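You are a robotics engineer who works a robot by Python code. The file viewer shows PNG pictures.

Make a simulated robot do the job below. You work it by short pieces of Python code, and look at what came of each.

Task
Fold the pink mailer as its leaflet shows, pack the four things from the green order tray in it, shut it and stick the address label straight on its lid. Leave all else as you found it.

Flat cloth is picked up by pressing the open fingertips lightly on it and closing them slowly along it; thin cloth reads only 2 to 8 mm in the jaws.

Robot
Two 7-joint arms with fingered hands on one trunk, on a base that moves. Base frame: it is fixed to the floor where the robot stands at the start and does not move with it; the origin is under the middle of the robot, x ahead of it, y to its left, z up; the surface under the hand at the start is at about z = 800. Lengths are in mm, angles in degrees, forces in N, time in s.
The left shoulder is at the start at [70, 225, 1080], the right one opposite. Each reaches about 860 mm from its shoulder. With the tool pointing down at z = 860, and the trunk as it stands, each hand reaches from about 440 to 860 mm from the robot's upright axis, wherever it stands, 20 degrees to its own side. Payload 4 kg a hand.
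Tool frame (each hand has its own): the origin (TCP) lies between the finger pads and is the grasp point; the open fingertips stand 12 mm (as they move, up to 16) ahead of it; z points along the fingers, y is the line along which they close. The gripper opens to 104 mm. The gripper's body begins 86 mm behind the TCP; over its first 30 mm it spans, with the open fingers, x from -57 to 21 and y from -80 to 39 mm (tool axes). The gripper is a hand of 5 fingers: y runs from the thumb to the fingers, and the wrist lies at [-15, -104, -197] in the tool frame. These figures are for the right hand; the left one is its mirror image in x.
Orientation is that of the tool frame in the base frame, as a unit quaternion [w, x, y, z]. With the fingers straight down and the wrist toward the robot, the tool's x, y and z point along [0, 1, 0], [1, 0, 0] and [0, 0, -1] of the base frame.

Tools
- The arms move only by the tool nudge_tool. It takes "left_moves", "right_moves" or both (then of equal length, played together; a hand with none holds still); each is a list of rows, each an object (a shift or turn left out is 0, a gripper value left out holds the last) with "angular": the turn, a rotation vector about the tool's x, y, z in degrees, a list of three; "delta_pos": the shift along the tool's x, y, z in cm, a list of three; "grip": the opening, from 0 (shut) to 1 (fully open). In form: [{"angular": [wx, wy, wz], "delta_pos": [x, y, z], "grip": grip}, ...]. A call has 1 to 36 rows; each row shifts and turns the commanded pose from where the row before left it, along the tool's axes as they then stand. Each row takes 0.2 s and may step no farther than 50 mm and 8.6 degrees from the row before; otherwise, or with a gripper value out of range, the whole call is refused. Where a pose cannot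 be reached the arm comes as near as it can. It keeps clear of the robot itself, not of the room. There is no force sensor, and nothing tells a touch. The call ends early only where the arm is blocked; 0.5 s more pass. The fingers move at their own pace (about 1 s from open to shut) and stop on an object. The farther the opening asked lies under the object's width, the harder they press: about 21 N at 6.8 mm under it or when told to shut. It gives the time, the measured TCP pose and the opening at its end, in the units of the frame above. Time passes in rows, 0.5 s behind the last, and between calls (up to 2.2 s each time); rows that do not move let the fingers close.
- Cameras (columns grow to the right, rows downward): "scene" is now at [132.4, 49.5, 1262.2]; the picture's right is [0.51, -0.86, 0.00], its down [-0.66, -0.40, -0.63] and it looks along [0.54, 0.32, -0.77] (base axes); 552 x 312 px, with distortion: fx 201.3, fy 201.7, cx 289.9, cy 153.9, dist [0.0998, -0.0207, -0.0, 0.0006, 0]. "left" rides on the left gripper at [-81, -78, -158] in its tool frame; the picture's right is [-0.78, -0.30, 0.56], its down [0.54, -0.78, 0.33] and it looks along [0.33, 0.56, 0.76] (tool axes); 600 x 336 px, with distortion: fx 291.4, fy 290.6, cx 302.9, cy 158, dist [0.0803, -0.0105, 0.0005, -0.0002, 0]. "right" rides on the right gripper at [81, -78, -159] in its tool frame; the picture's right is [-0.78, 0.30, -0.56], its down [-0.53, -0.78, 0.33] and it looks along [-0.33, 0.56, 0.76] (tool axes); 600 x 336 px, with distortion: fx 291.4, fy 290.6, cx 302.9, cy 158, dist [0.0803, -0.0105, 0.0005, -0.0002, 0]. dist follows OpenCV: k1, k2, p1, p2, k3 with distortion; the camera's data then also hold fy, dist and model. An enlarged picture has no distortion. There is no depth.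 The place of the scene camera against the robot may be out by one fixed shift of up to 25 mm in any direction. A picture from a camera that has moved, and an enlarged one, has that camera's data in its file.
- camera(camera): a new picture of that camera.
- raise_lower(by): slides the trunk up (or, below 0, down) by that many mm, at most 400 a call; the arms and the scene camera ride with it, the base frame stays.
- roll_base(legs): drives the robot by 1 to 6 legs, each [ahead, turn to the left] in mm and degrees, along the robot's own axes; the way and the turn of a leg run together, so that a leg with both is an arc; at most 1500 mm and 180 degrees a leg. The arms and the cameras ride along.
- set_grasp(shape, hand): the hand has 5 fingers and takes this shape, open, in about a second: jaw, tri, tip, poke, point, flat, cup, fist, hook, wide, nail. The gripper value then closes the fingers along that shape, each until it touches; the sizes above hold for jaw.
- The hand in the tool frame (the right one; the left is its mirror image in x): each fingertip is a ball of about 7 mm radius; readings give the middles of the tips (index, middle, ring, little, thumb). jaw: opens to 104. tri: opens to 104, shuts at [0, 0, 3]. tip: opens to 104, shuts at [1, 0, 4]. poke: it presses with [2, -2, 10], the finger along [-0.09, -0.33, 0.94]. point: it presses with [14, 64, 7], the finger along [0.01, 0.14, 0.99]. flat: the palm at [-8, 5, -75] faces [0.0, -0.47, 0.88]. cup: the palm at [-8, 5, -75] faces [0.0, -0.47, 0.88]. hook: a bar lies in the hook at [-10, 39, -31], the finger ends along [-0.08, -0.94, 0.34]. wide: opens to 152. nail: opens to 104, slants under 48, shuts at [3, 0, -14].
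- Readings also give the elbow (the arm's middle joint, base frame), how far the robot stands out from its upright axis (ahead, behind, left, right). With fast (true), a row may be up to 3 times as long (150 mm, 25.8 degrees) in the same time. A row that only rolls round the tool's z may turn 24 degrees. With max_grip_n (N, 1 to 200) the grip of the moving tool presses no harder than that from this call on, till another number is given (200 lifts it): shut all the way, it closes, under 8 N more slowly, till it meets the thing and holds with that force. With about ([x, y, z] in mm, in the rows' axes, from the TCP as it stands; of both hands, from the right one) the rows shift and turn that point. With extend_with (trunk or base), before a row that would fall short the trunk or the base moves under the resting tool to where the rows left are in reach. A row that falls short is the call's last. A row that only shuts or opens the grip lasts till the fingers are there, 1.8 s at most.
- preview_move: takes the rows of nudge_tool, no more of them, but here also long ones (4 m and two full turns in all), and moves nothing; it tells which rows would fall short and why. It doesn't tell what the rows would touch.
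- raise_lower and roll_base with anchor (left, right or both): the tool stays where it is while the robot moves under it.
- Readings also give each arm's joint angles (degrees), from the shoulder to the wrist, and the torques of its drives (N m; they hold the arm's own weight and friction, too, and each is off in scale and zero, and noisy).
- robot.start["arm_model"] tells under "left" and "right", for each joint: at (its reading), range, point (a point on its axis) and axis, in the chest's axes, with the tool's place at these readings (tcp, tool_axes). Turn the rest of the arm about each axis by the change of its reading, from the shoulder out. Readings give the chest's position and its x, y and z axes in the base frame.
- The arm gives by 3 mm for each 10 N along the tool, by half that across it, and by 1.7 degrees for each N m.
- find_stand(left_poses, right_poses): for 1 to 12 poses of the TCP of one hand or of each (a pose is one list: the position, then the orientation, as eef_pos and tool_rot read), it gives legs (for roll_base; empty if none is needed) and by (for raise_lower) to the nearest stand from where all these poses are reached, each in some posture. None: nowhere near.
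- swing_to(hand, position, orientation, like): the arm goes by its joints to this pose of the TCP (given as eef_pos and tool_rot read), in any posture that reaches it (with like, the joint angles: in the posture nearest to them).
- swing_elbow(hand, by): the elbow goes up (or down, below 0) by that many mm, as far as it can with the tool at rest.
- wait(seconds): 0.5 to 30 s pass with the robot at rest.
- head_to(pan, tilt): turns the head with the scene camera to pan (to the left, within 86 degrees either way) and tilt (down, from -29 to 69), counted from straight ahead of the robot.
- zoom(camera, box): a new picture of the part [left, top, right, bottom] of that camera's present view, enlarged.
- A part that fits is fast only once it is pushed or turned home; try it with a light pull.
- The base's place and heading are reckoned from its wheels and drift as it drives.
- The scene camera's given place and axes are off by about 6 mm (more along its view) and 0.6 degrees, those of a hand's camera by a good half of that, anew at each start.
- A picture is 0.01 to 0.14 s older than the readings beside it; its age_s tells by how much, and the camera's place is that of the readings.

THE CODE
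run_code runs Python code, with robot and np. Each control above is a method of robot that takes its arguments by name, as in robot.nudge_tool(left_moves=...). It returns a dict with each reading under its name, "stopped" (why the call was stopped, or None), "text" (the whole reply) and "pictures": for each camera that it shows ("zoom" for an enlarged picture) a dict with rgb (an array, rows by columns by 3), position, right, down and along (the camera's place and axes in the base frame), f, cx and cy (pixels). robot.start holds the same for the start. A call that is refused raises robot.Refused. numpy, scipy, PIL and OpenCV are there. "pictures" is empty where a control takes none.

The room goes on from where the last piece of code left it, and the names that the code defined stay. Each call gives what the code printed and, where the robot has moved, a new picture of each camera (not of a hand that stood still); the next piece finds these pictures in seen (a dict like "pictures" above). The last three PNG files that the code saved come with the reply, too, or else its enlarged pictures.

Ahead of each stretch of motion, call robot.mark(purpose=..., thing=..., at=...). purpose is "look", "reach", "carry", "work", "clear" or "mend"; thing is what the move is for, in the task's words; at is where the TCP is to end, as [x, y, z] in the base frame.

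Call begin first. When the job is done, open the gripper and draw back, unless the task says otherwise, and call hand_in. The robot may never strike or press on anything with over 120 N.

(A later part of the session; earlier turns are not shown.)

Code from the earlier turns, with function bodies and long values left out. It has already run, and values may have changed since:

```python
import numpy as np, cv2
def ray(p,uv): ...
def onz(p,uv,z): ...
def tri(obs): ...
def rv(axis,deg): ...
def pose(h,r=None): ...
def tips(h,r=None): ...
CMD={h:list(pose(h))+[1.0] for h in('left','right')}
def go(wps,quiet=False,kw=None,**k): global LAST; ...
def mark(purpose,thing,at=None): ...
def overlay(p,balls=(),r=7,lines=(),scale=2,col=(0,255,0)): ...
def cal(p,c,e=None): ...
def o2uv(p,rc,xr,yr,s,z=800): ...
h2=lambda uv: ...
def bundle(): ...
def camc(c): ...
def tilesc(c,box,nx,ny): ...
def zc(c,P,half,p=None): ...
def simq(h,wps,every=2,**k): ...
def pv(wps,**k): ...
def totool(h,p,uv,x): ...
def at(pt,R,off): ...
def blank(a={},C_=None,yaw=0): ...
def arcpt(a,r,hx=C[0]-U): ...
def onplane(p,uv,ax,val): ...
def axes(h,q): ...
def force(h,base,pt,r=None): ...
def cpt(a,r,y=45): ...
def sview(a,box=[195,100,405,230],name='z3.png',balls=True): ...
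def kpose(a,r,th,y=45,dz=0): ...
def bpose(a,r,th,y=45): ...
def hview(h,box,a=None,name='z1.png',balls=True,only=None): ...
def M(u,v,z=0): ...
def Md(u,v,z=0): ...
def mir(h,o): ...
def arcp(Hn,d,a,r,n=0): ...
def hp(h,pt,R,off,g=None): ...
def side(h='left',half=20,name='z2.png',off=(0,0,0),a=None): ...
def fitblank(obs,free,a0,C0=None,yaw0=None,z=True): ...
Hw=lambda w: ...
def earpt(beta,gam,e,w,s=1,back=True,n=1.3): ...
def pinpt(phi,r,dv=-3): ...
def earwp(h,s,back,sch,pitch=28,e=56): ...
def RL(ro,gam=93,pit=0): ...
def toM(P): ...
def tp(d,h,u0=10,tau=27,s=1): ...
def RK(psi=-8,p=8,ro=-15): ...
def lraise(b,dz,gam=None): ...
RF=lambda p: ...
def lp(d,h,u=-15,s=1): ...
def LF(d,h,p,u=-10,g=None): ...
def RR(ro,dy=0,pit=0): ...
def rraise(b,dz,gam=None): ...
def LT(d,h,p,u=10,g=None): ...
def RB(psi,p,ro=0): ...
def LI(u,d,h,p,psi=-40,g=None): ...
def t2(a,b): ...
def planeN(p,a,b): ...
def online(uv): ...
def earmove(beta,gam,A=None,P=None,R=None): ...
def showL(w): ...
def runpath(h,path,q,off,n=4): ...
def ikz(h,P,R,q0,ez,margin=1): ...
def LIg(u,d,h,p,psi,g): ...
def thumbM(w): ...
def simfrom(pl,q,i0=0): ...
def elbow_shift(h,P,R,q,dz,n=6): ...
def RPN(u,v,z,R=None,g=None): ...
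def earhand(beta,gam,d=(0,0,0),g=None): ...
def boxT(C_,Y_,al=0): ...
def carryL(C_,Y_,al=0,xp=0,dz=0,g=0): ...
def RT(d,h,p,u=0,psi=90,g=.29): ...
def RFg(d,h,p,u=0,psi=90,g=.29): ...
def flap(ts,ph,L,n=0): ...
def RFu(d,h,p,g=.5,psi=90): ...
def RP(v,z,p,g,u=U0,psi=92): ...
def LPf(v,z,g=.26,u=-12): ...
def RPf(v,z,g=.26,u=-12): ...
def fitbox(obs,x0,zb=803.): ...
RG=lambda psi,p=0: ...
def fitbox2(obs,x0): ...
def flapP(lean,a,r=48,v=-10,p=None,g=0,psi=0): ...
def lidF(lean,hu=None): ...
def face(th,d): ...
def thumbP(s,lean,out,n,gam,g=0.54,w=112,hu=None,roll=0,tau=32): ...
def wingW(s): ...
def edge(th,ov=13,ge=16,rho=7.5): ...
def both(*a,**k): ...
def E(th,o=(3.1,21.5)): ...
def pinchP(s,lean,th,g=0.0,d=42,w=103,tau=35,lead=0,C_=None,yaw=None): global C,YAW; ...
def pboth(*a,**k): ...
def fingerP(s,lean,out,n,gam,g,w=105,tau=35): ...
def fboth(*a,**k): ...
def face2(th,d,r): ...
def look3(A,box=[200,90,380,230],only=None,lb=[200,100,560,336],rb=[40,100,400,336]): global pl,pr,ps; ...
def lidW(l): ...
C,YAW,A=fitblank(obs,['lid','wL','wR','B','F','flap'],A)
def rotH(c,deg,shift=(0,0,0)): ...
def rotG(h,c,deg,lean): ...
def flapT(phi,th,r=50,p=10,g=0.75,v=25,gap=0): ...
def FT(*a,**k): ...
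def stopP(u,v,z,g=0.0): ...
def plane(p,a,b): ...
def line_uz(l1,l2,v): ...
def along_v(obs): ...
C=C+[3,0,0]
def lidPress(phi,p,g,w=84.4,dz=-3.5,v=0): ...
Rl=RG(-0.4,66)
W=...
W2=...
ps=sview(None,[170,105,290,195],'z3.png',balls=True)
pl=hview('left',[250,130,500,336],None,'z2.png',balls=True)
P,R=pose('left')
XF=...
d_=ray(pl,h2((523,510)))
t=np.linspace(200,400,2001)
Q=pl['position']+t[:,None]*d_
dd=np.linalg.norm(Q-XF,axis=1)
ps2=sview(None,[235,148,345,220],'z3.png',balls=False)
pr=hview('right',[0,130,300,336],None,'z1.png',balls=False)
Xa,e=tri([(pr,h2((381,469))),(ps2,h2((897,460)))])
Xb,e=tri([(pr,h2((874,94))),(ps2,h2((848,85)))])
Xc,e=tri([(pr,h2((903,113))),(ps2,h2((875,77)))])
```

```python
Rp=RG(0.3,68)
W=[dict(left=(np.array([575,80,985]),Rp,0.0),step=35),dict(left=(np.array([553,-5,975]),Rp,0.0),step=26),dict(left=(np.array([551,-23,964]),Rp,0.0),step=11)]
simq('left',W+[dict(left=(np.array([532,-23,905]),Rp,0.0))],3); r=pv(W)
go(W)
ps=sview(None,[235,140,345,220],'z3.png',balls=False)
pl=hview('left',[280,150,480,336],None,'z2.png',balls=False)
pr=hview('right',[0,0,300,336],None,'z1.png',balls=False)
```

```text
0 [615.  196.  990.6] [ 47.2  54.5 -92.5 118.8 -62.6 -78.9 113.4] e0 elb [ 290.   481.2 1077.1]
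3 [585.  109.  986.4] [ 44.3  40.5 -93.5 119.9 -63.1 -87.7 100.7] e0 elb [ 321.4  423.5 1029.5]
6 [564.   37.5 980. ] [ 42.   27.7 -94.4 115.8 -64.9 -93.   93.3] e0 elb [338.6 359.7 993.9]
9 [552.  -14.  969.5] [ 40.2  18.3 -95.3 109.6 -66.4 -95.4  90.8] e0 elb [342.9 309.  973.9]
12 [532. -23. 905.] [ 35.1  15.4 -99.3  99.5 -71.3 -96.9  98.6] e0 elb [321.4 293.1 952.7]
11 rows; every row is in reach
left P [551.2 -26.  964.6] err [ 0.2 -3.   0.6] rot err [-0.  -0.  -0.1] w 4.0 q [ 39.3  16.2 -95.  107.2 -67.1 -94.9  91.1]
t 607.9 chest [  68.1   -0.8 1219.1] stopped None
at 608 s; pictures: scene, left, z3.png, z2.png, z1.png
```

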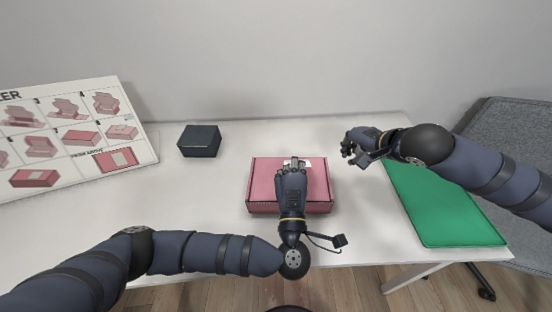

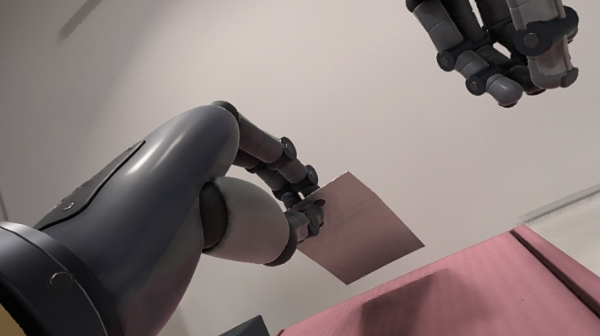

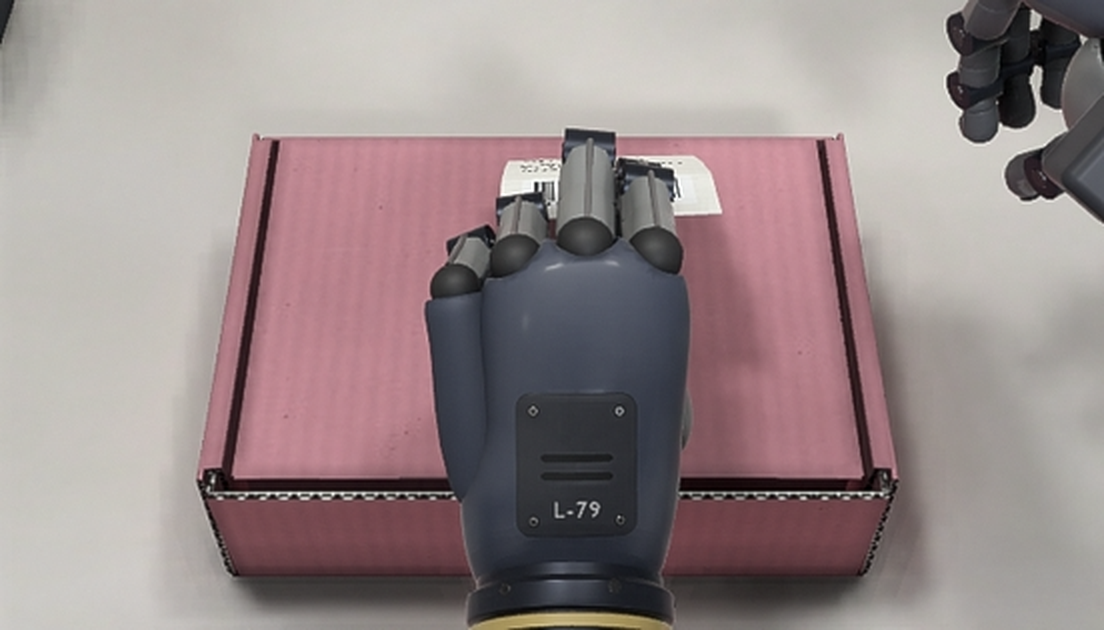

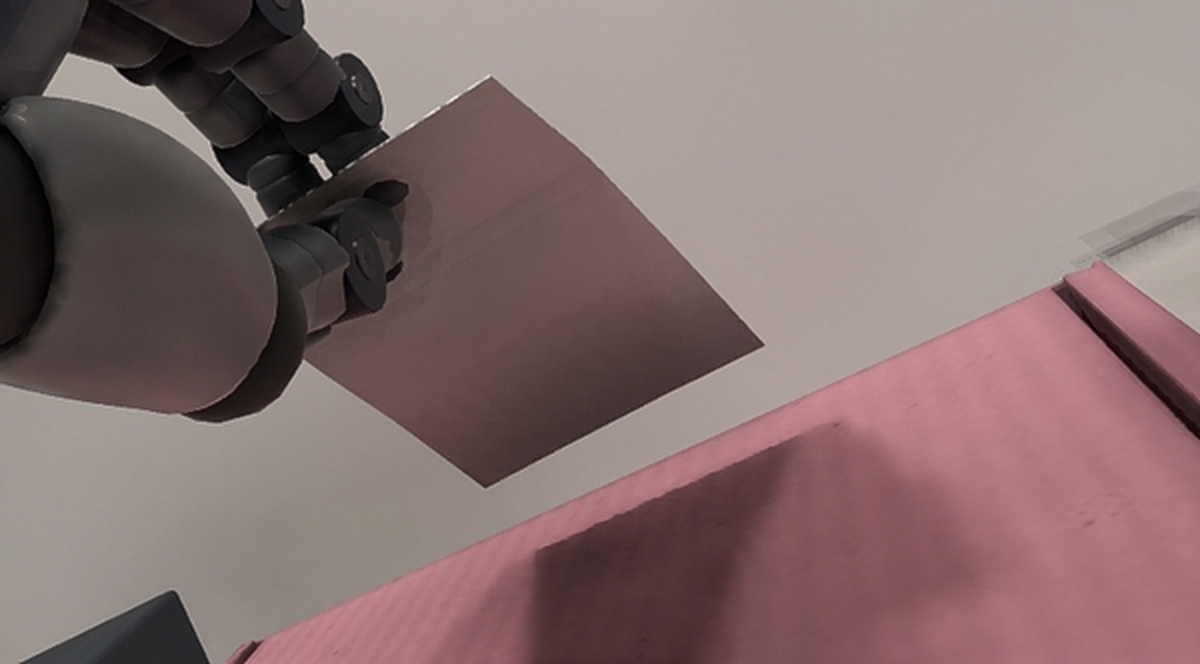

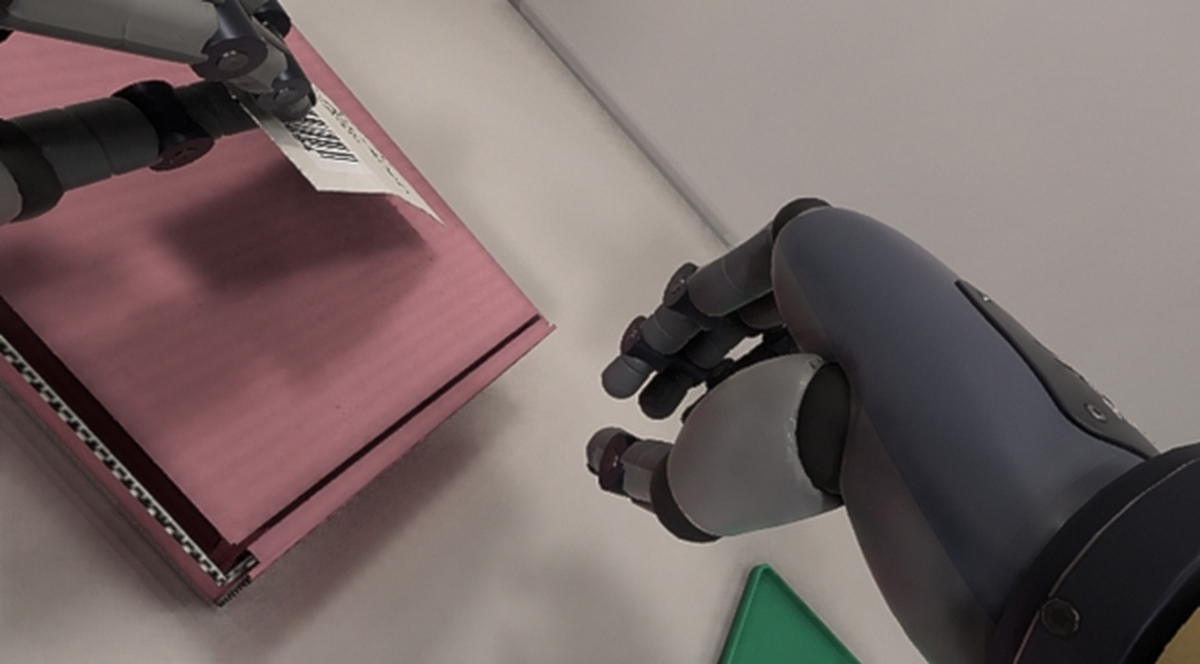

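```python
P,R=pose('left')
nR=tri([(pl,h2((491,75))),(ps,h2((722,213))),(pr,h2((317,190)))]); print('nearR',nR)
fR=tri([(pl,h2((764,345))),(ps,h2((696,155))),(pr,h2((445,225)))]); print('farR',fR)
fL=tri([(pl,h2((486,488))),(ps,h2((508,159)))]); print('farL',fL)
fR2=tri([(pl,h2((764,345))),(ps,h2((696,155)))]); print('farR2',fR2, fL[0]-fR2[0])
print('bendR',tri([(pl,h2((603,174))),(ps,h2((712,174))),(pr,h2((395,194)))]))
print(P,tips('left'))
```

```text
nearR (array([544.6, -63.6, 973.6]), [0.583150322690286, 0.5494569312466602, 0.9559455707207085])
farR (array([630.1, -64.1, 902.2]), [0.7163167661295057, 1.3668203300152202, 1.28024543488125])
farL (array([630.8,  11.7, 899.3]), [0.18024102612685405, 0.18024102612687967])
farR2 (array([630.7, -64.7, 901.6]), [0.8391983523753962, 0.8391983523754587]) [ 0.1 76.4 -2.3]
bendR (array([580.5, -63.6, 951.3]), [0.7585486984006561, 1.2709327307430094, 1.596618873595573])
[551.2 -26.  964.6] [[555.4 -34.6 969.1]
 [556.2 -16.7 969.4]
 [489.4  -0.8 984.6]
 [483.9  10.  984.2]
 [549.6 -26.1 961.6]]
at 608 s; pictures: none, as the robot has not moved
```

```python
Rp=rv([1,0,0],1.2)@RG(0.1,68); OL2=np.array([-0.4,2.8,-0.6])
def LP(x,z,g=0.0,R=None): return (np.array([x,-25,z])+OL2,Rp if R is None else R,g)
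W=[dict(left=LP(555,951),step=8),dict(left=LP(555,945),step=4),dict(left=LP(548,936),step=6),dict(left=LP(542,926),step=6),dict(left=LP(539.5,916),step=6),dict(left=LP(537.5,903.5),step=5)]
go(W)
ps=sview(None,[235,140,345,220],'z3.png',balls=False)
pl=hview('left',[280,150,480,336],None,'z2.png',balls=False)
pr=hview('right',[0,0,300,336],None,'z1.png',balls=False)
print(tips('left'))
```

```text
left P [539.3 -24.5 904.3] err [ 2.2 -2.3  1.4] rot err [-0.3 -0.   0. ] w 3.8 q [ 34.9  15.2 -98.4  98.2 -71.4 -95.3  98.4]
t 611.0 chest [  69.4   -0.6 1220.4] stopped None
[[543.5 -33.2 908.6]
 [544.3 -15.3 909.2]
 [477.5   0.4 924.6]
 [472.1  11.2 924.4]
 [537.7 -24.6 901.3]]
at 611 s; pictures: scene, left, z3.png, z2.png, z1.png
```

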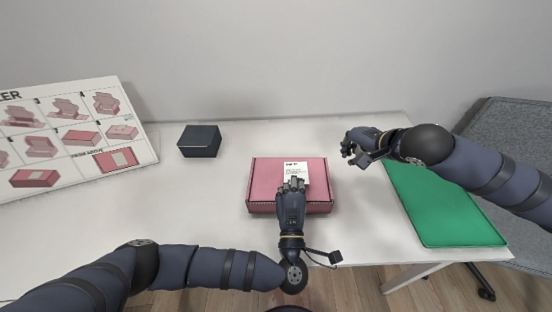

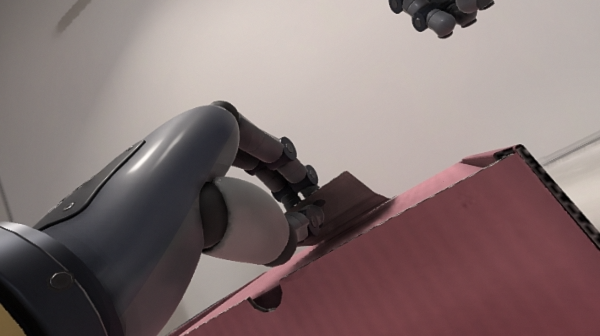

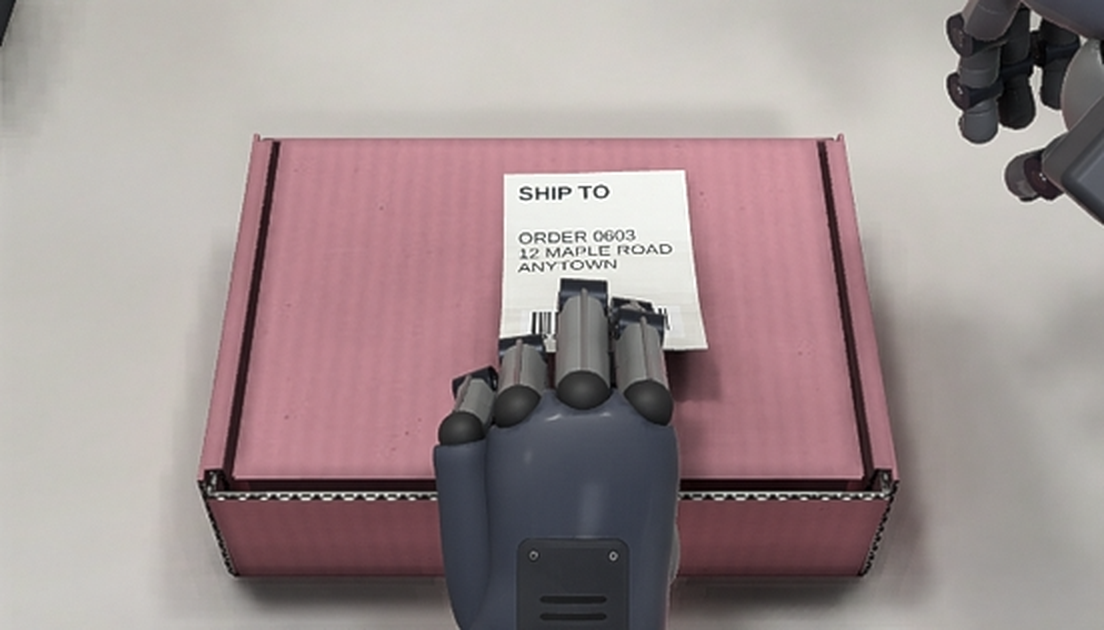

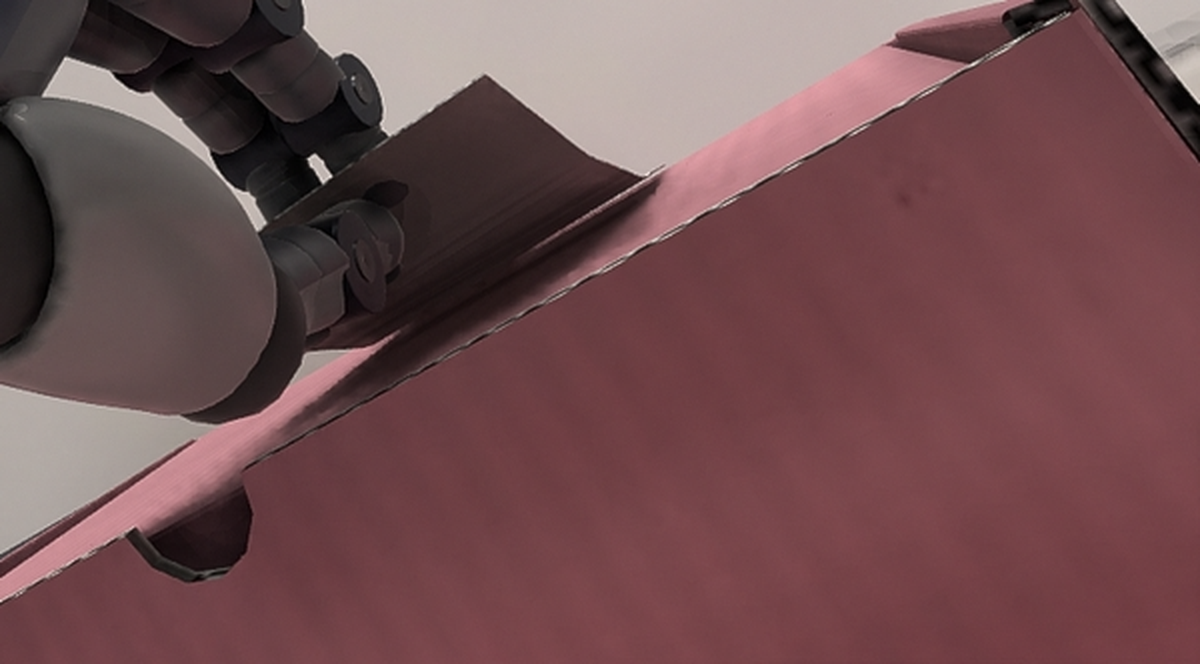

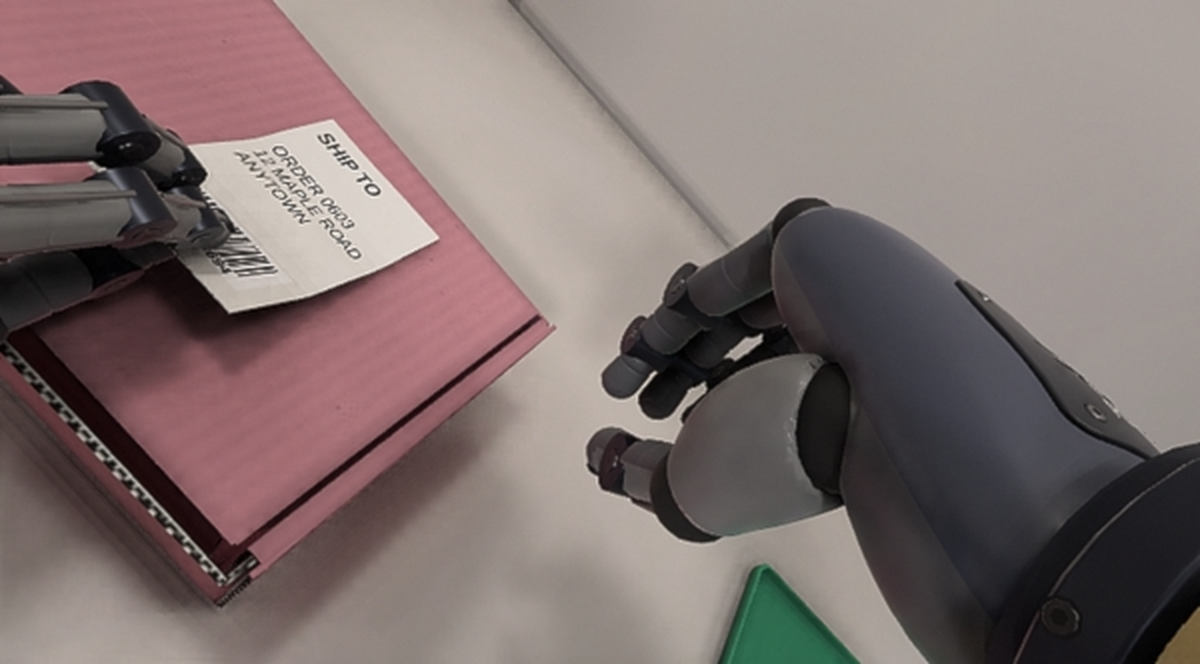

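```python
print('farR',tri([(ps,h2((685,170))),(pr,h2((440,239)))]),'farL',tri([(ps,h2((504,174))),(pr,h2((333,119)))]),'nearR',tri([(ps,h2((708,349))),(pr,h2((228,314))),(pl,h2((485,74)))]))
ps=sview(None,[275,152,320,192],'z3.png',balls=False)
pr=hview('right',[40,55,180,165],None,'z1.png',balls=False)
```

```text
farR (array([636.3, -62.1, 885.9]), [0.13392114971034405, 0.13392114971016297]) farL (array([636.1,  13.9, 883.9]), [0.04636642447437701, 0.04636642447441494]) nearR (array([530.1, -61.9, 912.3]), [0.9224110132512181, 0.8052231554444299, 0.43229846802540733])
at 611 s; pictures: z3.png, z1.png
```

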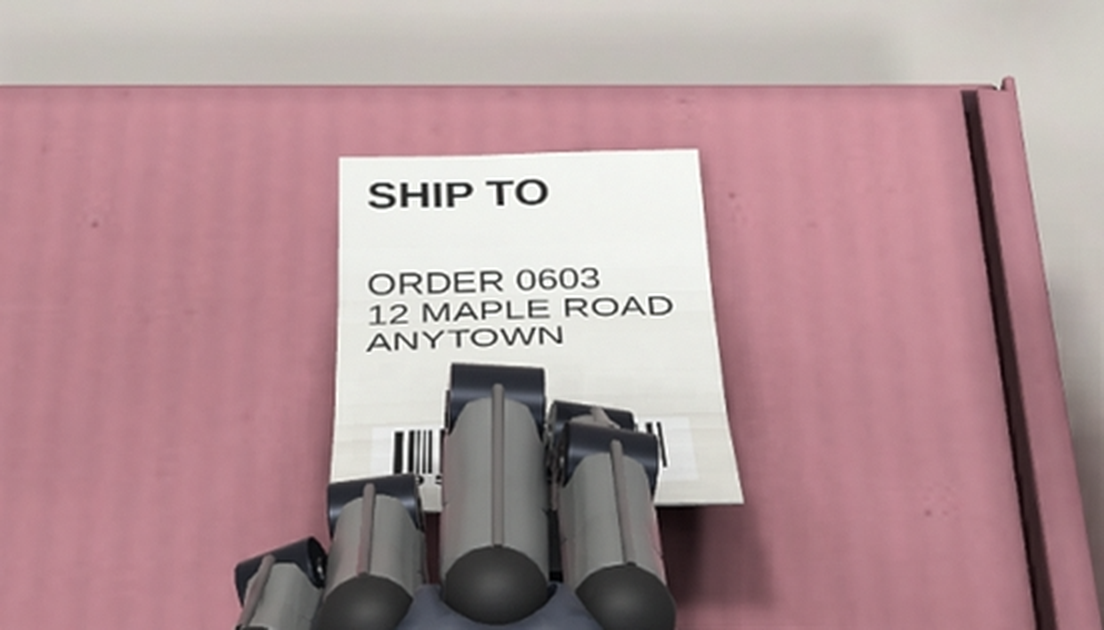

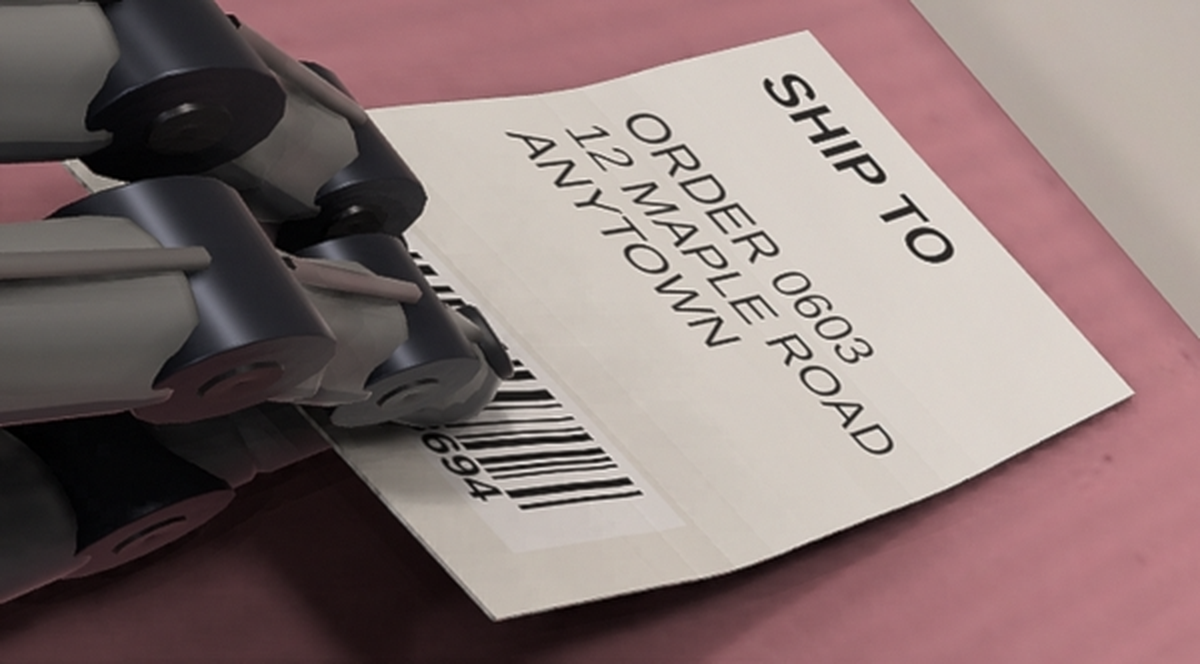

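```python
Rd=RG(88,0); GD=0.32
def DP(x,z,y=-24.2): return (np.array([x,y,z])+[-1,0.8,0],Rd,GD)
Rp2=rv([1,0,0],1.2)@Rp
W=[dict(right=(np.array([612,-95,955]),RG(62,4),0.25),left=LP(536.5,902.5,R=Rp2),step=35,astep=8.4),dict(right=DP(616,918,-30),step=25,astep=8),dict(right=DP(616,899),step=10),dict(right=DP(616,889),step=3.5),dict(right=DP(616,889),n=2)]
simq('right',W,3); r=pv(W)
mark('work','address label',DP(616,889)[0])
go(W)
ps=sview(None,[235,140,345,220],'z3.png',balls=False)
pr=hview('right',[150,120,450,336],None,'z1.png',balls=False)
pl=hview('left',[280,150,480,300],None,'z2.png',balls=False)
print(tips('right'))
```

```text
0 [ 585.9 -154.8  964.9] [ 47.8  54.1 -54.6 121.6  46.9 -61.   31.3] e0 elb [ 300.4 -483.5 1090. ]
3 [ 605.5 -110.   957.5] [ 55.   45.2 -58.  106.9  69.2 -59.6  -1.7] e0 elb [ 345.7 -448.  1088.7]
6 [613.5 -62.1 936.5] [ 58.7  33.9 -60.9  92.6  81.5 -65.3 -27.6] e0 elb [ 386.9 -395.3 1081.4]
9 [615.  -26.3 908.5] [ 59.9  25.3 -63.5  82.   85.5 -69.2 -42.5] e0 elb [ 408.7 -350.4 1074.6]
12 [615.  -23.4 892.3] [ 58.7  24.6 -64.   80.7  84.8 -67.8 -43.7] e0 elb [ 406.7 -346.7 1068. ]
15 [615.  -23.4 889. ] [ 58.4  24.5 -64.1  80.4  84.7 -67.5 -44. ] e0 elb [ 406.1 -346.3 1066.7]
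16 rows; every row is in reach
left P [536.5 -23.2 901.8] err [ 0.4 -1.  -0.1] rot err [ 0.  -0.1  0.2] w 3.2 q [ 34.9  15.2 -98.7  98.2 -71.5 -95.3  97. ]
right P [616.8 -24.2 892.5] err [ 1.8 -0.8  3.5] rot err [ 0.4 -0.6 -0. ] w 33.4 q [ 59.5  25.4 -65.6  80.9  86.  -66.1 -44.1]
t 614.4 chest [  69.3   -0.5 1220.6] stopped None
[[611.7  -0.  888. ]
 [628.8  -0.7 889.3]
 [646.4  -0.9 892.8]
 [659.7   0.5 904.9]
 [616.1 -47.9 889.2]]
at 614 s; pictures: scene, right, left, z3.png, z1.png, z2.png
```

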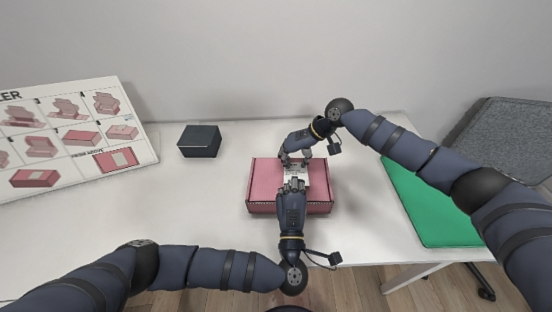

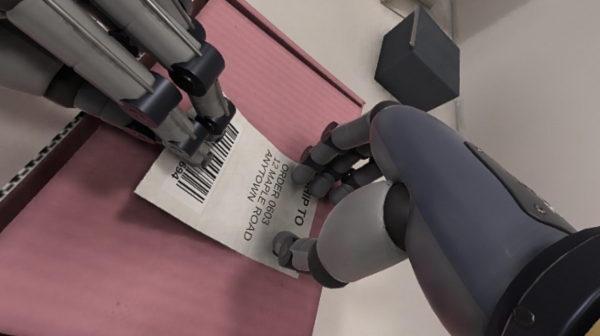

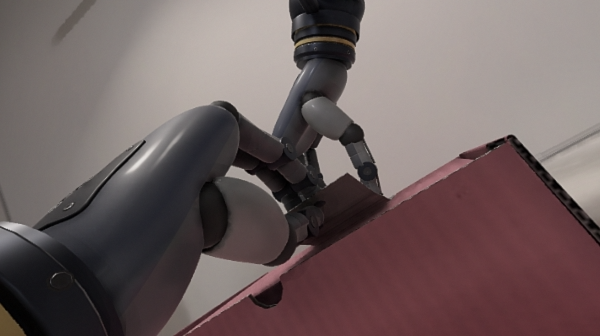

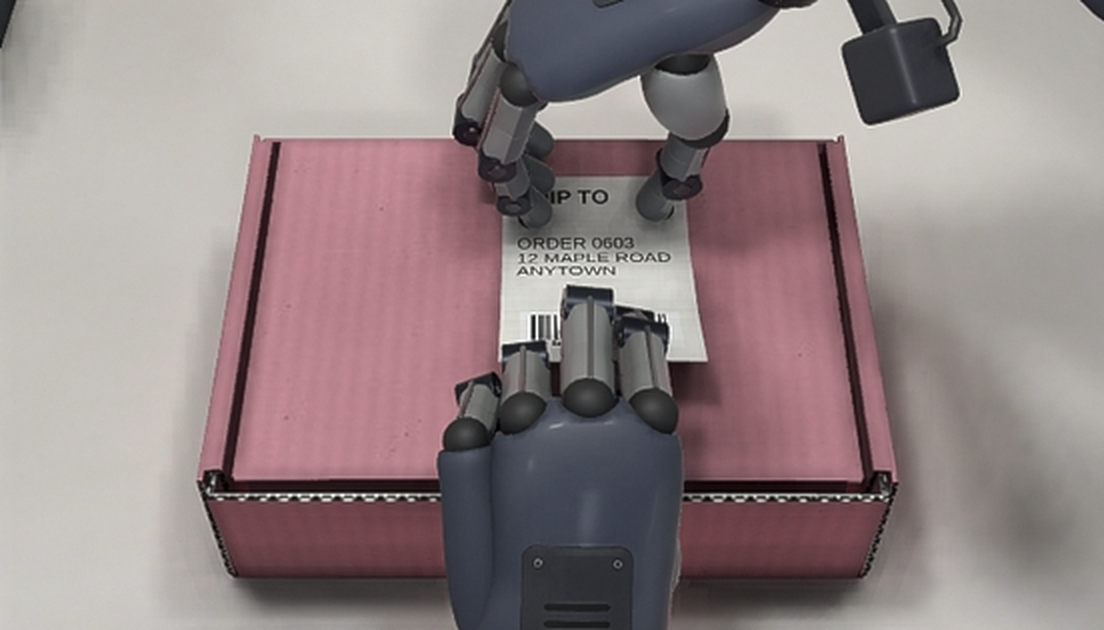

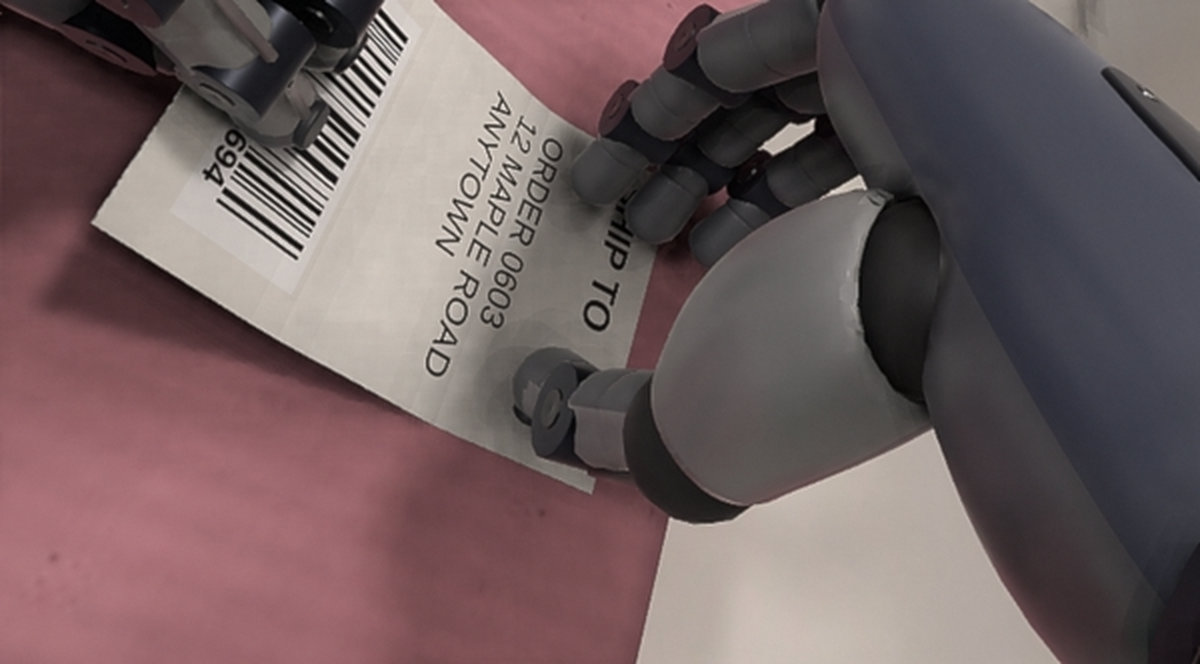

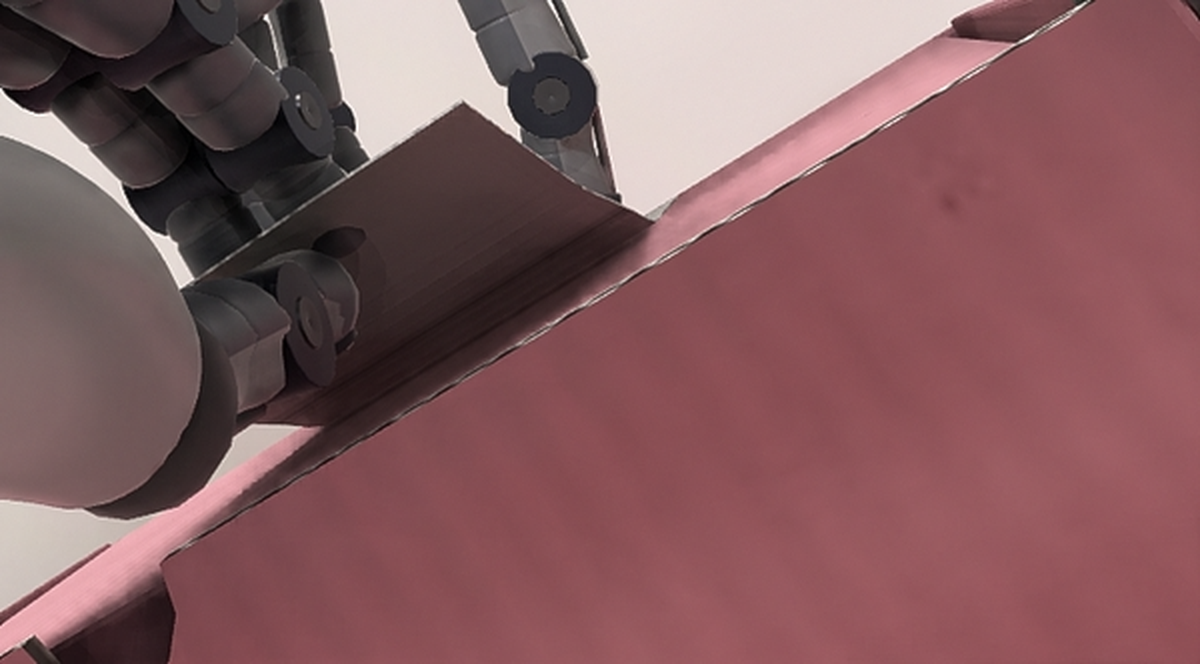

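```python
mark('clear','address label',np.array([480,-10,925]))
W=[dict(left=LP(537.5,906,g=0.16,R=Rp2),n=3),dict(left=LP(528,907,g=0.16,R=Rp2),step=5),dict(left=LP(506,909,g=0.16,R=Rp2),step=8),dict(left=(np.array([490,-10,925]),Rp2,0.2),step=14)]
r=pv(W)
go(W,kw=dict(max_grip_n=200))
ps=sview(None,[235,140,345,220],'z3.png',balls=False)
pr=hview('right',[100,80,450,336],None,'z1.png',balls=False)
pl=hview('left',[280,150,500,336],None,'z2.png',balls=False)
```

```text
10 rows; every row is in reach
left P [491.8 -12.6 924.9] err [ 1.8 -2.6 -0.1] rot err [ 0.1 -0.1  0. ] w 21.0 q [ 31.   18.3 -99.  108.1 -76.7 -97.7  90. ]
t 616.9 chest [  69.2   -0.5 1220.8] stopped None
at 617 s; pictures: scene, left, z3.png, z1.png, z2.png
```

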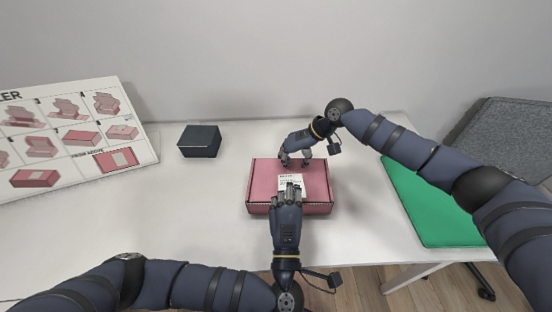

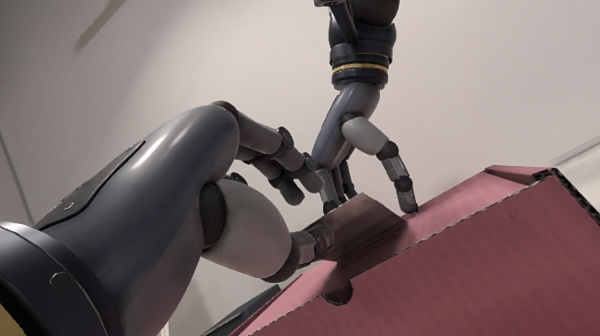

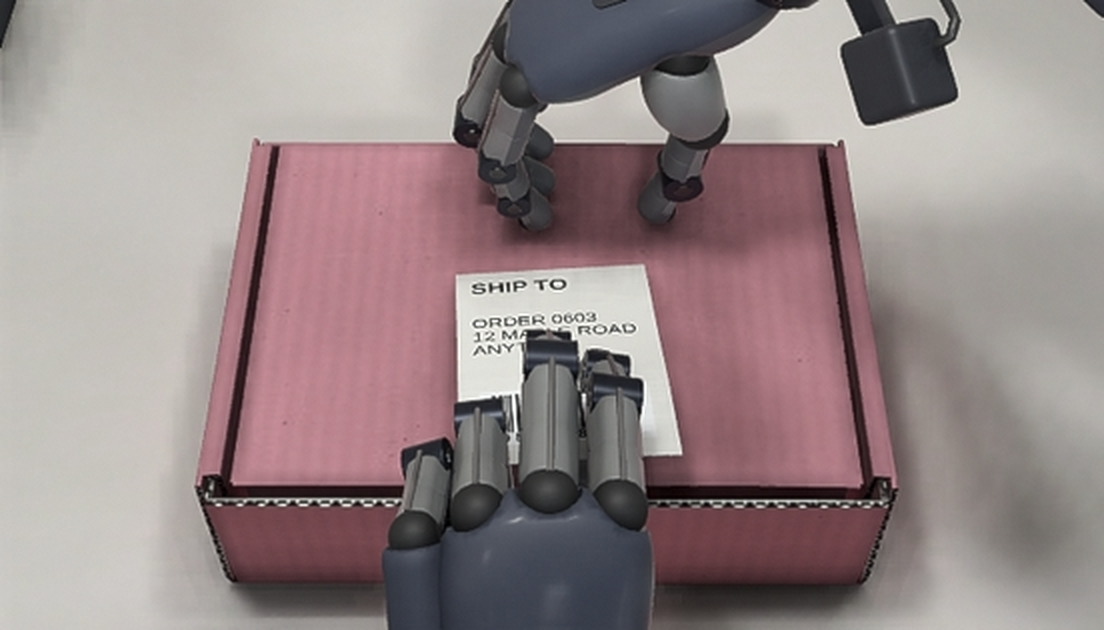

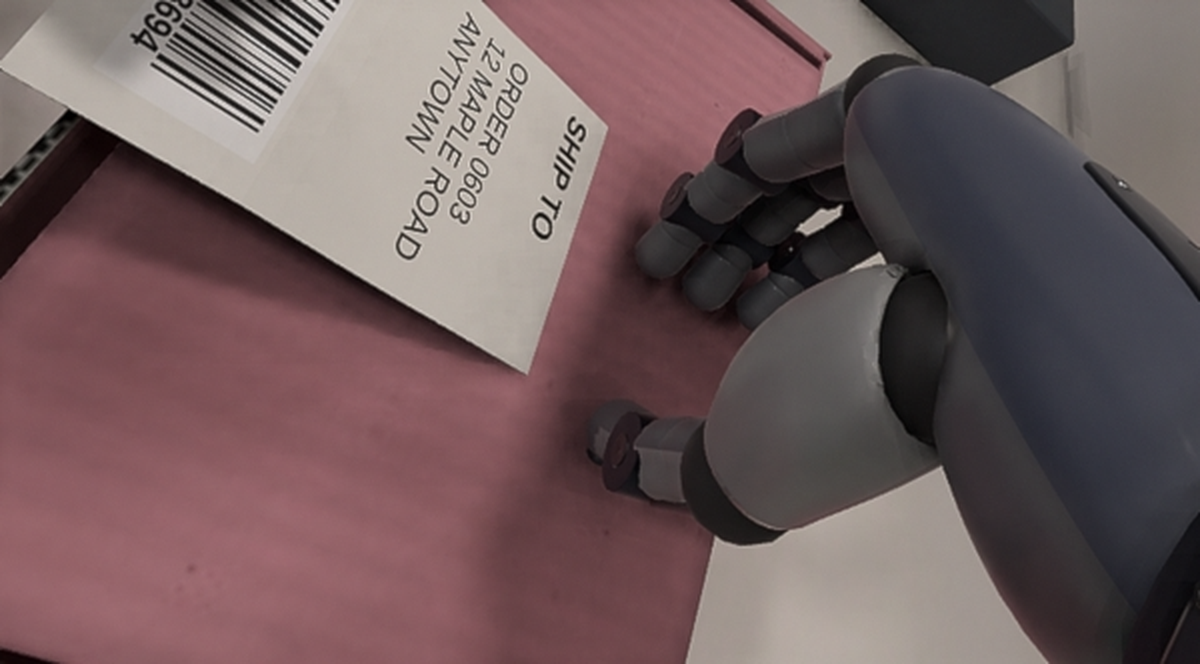

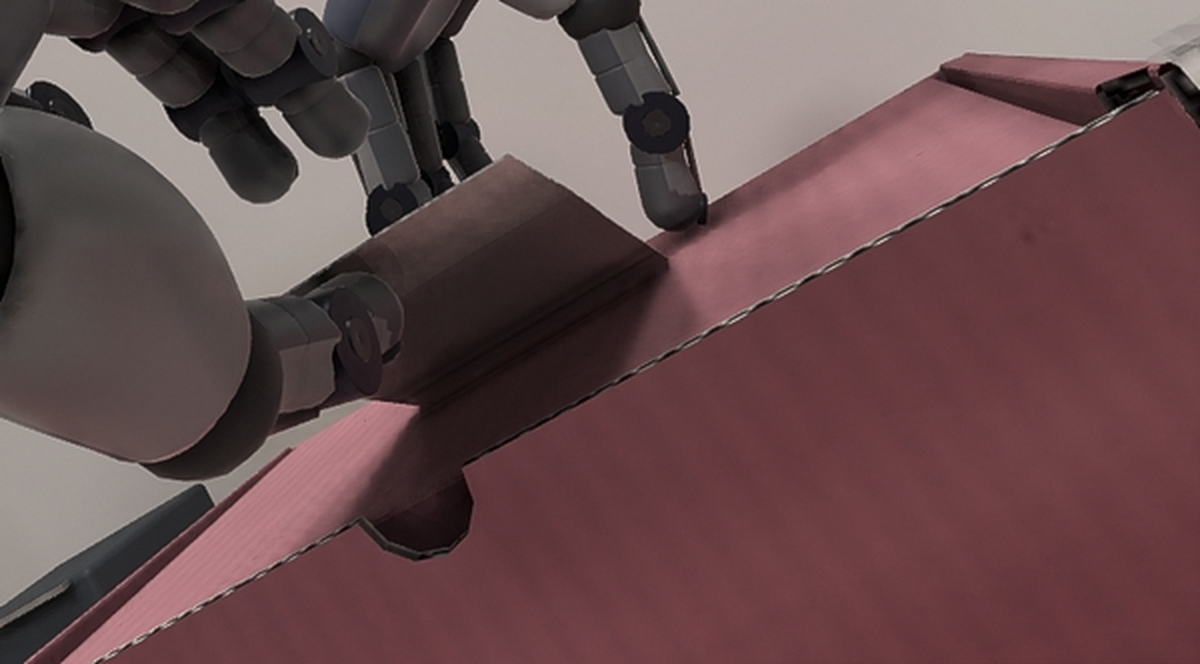

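```python
print(pose('right')[0],CMD['right'][0],tips('right'),tips('left'))
for nm,a,b,c in (('nearR',(510,155),(682,455),(0,68)),('farR',(667,259),(645,265),(528,375))):
    print(nm,tri([(pl,h2(a)),(ps,h2(b)),(pr,h2(c))]))
print('bend1',tri([(pl,h2((568,187))),(pr,h2((240,203)))]),'bend2',tri([(pl,h2((612,221))),(pr,h2((408,308)))]))
print('farL',tri([(ps,h2((456,274))),(pr,h2((608,127)))]))
pl=hview('left',[285,185,420,275],None,'z2.png',balls=False)
pr=hview('right',[0,0,300,250],None,'z1.png',balls=False)
```

```text
[616.5 -24.5 892. ] [615.  -23.4 889. ] [[611.4  -0.2 887.5]
 [628.6  -1.  888.7]
 [646.1  -1.1 892.2]
 [659.5   0.3 904.3]
 [616.  -49.  888.8]] [[501.5 -22.4 938.5]
 [501.2  -4.2 940. ]
 [437.1  11.7 940.4]
 [431.6  23.6 942.2]
 [487.2 -11.2 906.3]]
nearR (array([485.3, -50.2, 917.4]), [1.3026635662137056, 0.7168389563970762, 1.5612370526909918])
farR (array([592.1, -43.5, 880.8]), [0.8626077192783712, 0.7405853148207648, 1.2817060980939097])
bend1 (array([521.8, -47.9, 908.4]), [0.9304790984083422, 0.9304790984083492]) bend2 (array([557.6, -45.6, 896.7]), [0.5152539380895655, 0.5152539380895157])
farL (array([586.9,  32.5, 881.2]), [0.2837956032461407, 0.28379560324607395])
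at 617 s; pictures: z2.png, z1.png
```

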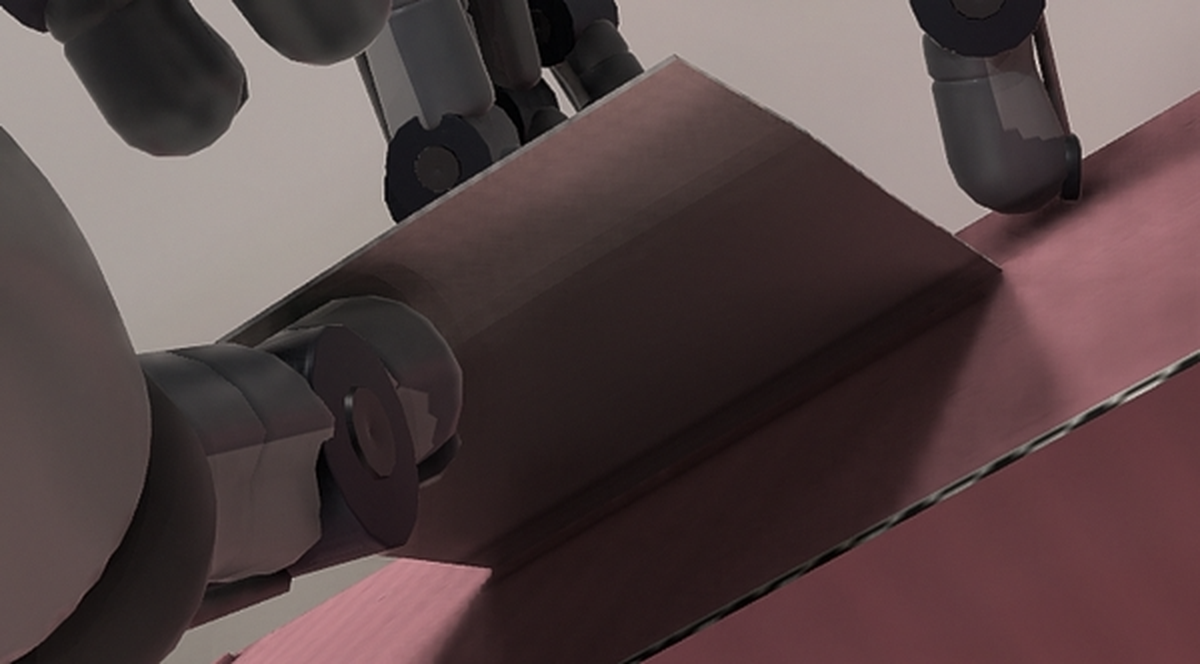

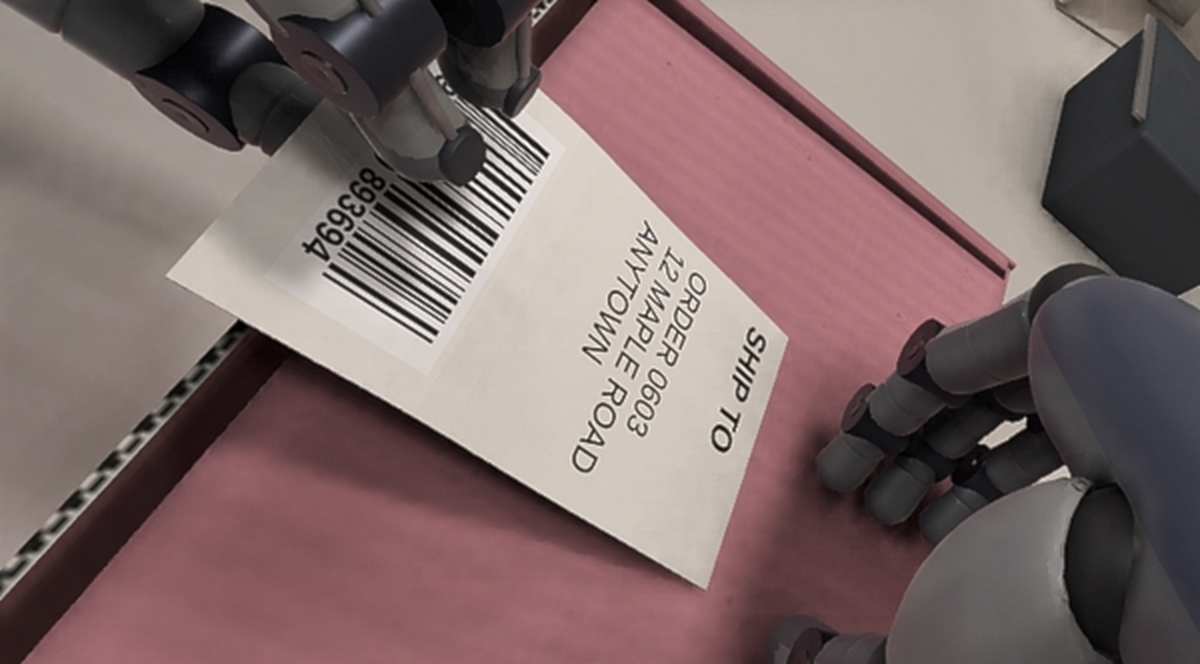

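```python
print(CMD)
print(Rp,Rp2,Rd)
print(pose('left'),pose('right'))
print(tips('left'),tips('right'))
```

```text
{'left': [array([490., -10., 925.]), array([[-0. ,  0.4,  0.9],
       [ 1. , -0. ,  0. ],
       [ 0. ,  0.9, -0.4]]), 0.2], 'right': [array([615. , -23.4, 889. ]), array([[-1.,  0.,  0.],
       [ 0.,  1.,  0.],
       [ 0.,  0., -1.]]), 0.32]}
[[-0.   0.4  0.9]
 [ 1.  -0.   0. ]
 [ 0.   0.9 -0.4]] [[-0.   0.4  0.9]
 [ 1.  -0.   0. ]
 [ 0.   0.9 -0.4]] [[-1.  0.  0.]
 [ 0.  1.  0.]
 [ 0.  0. -1.]]
(array([491.8, -12.6, 924.9]), array([[-0. ,  0.4,  0.9],
       [ 1. , -0. ,  0. ],
       [ 0. ,  0.9, -0.4]])) (array([616.5, -24.5, 892. ]), array([[-1.,  0.,  0.],
       [ 0.,  1.,  0.],
       [-0.,  0., -1.]]))
[[501.5 -22.4 938.5]
 [501.2  -4.2 940. ]
 [437.1  11.7 940.4]
 [431.6  23.6 942.2]
 [487.2 -11.2 906.3]] [[611.4  -0.2 887.5]
 [628.6  -1.  888.7]
 [646.1  -1.1 892.2]
 [659.5   0.3 904.3]
 [616.  -49.  888.8]]
at 617 s; pictures: none, as the robot has not moved
```

```python
np.set_printoptions(precision=2,suppress=True)
print(Rp2, OL2, GD)
ps=sview(None,[215,120,365,230],'z3.png',False)
pl_=hview('left',[100,20,500,336],None,'z1.png',False)
pr_=hview('right',[0,0,600,336],None,'z2.png',False)
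```

```text
[[-0.    0.37  0.93]
 [ 1.   -0.04  0.02]
 [ 0.04  0.93 -0.37]] [-0.4  2.8 -0.6] 0.32
at 617 s; pictures: z3.png, z1.png, z2.png
```

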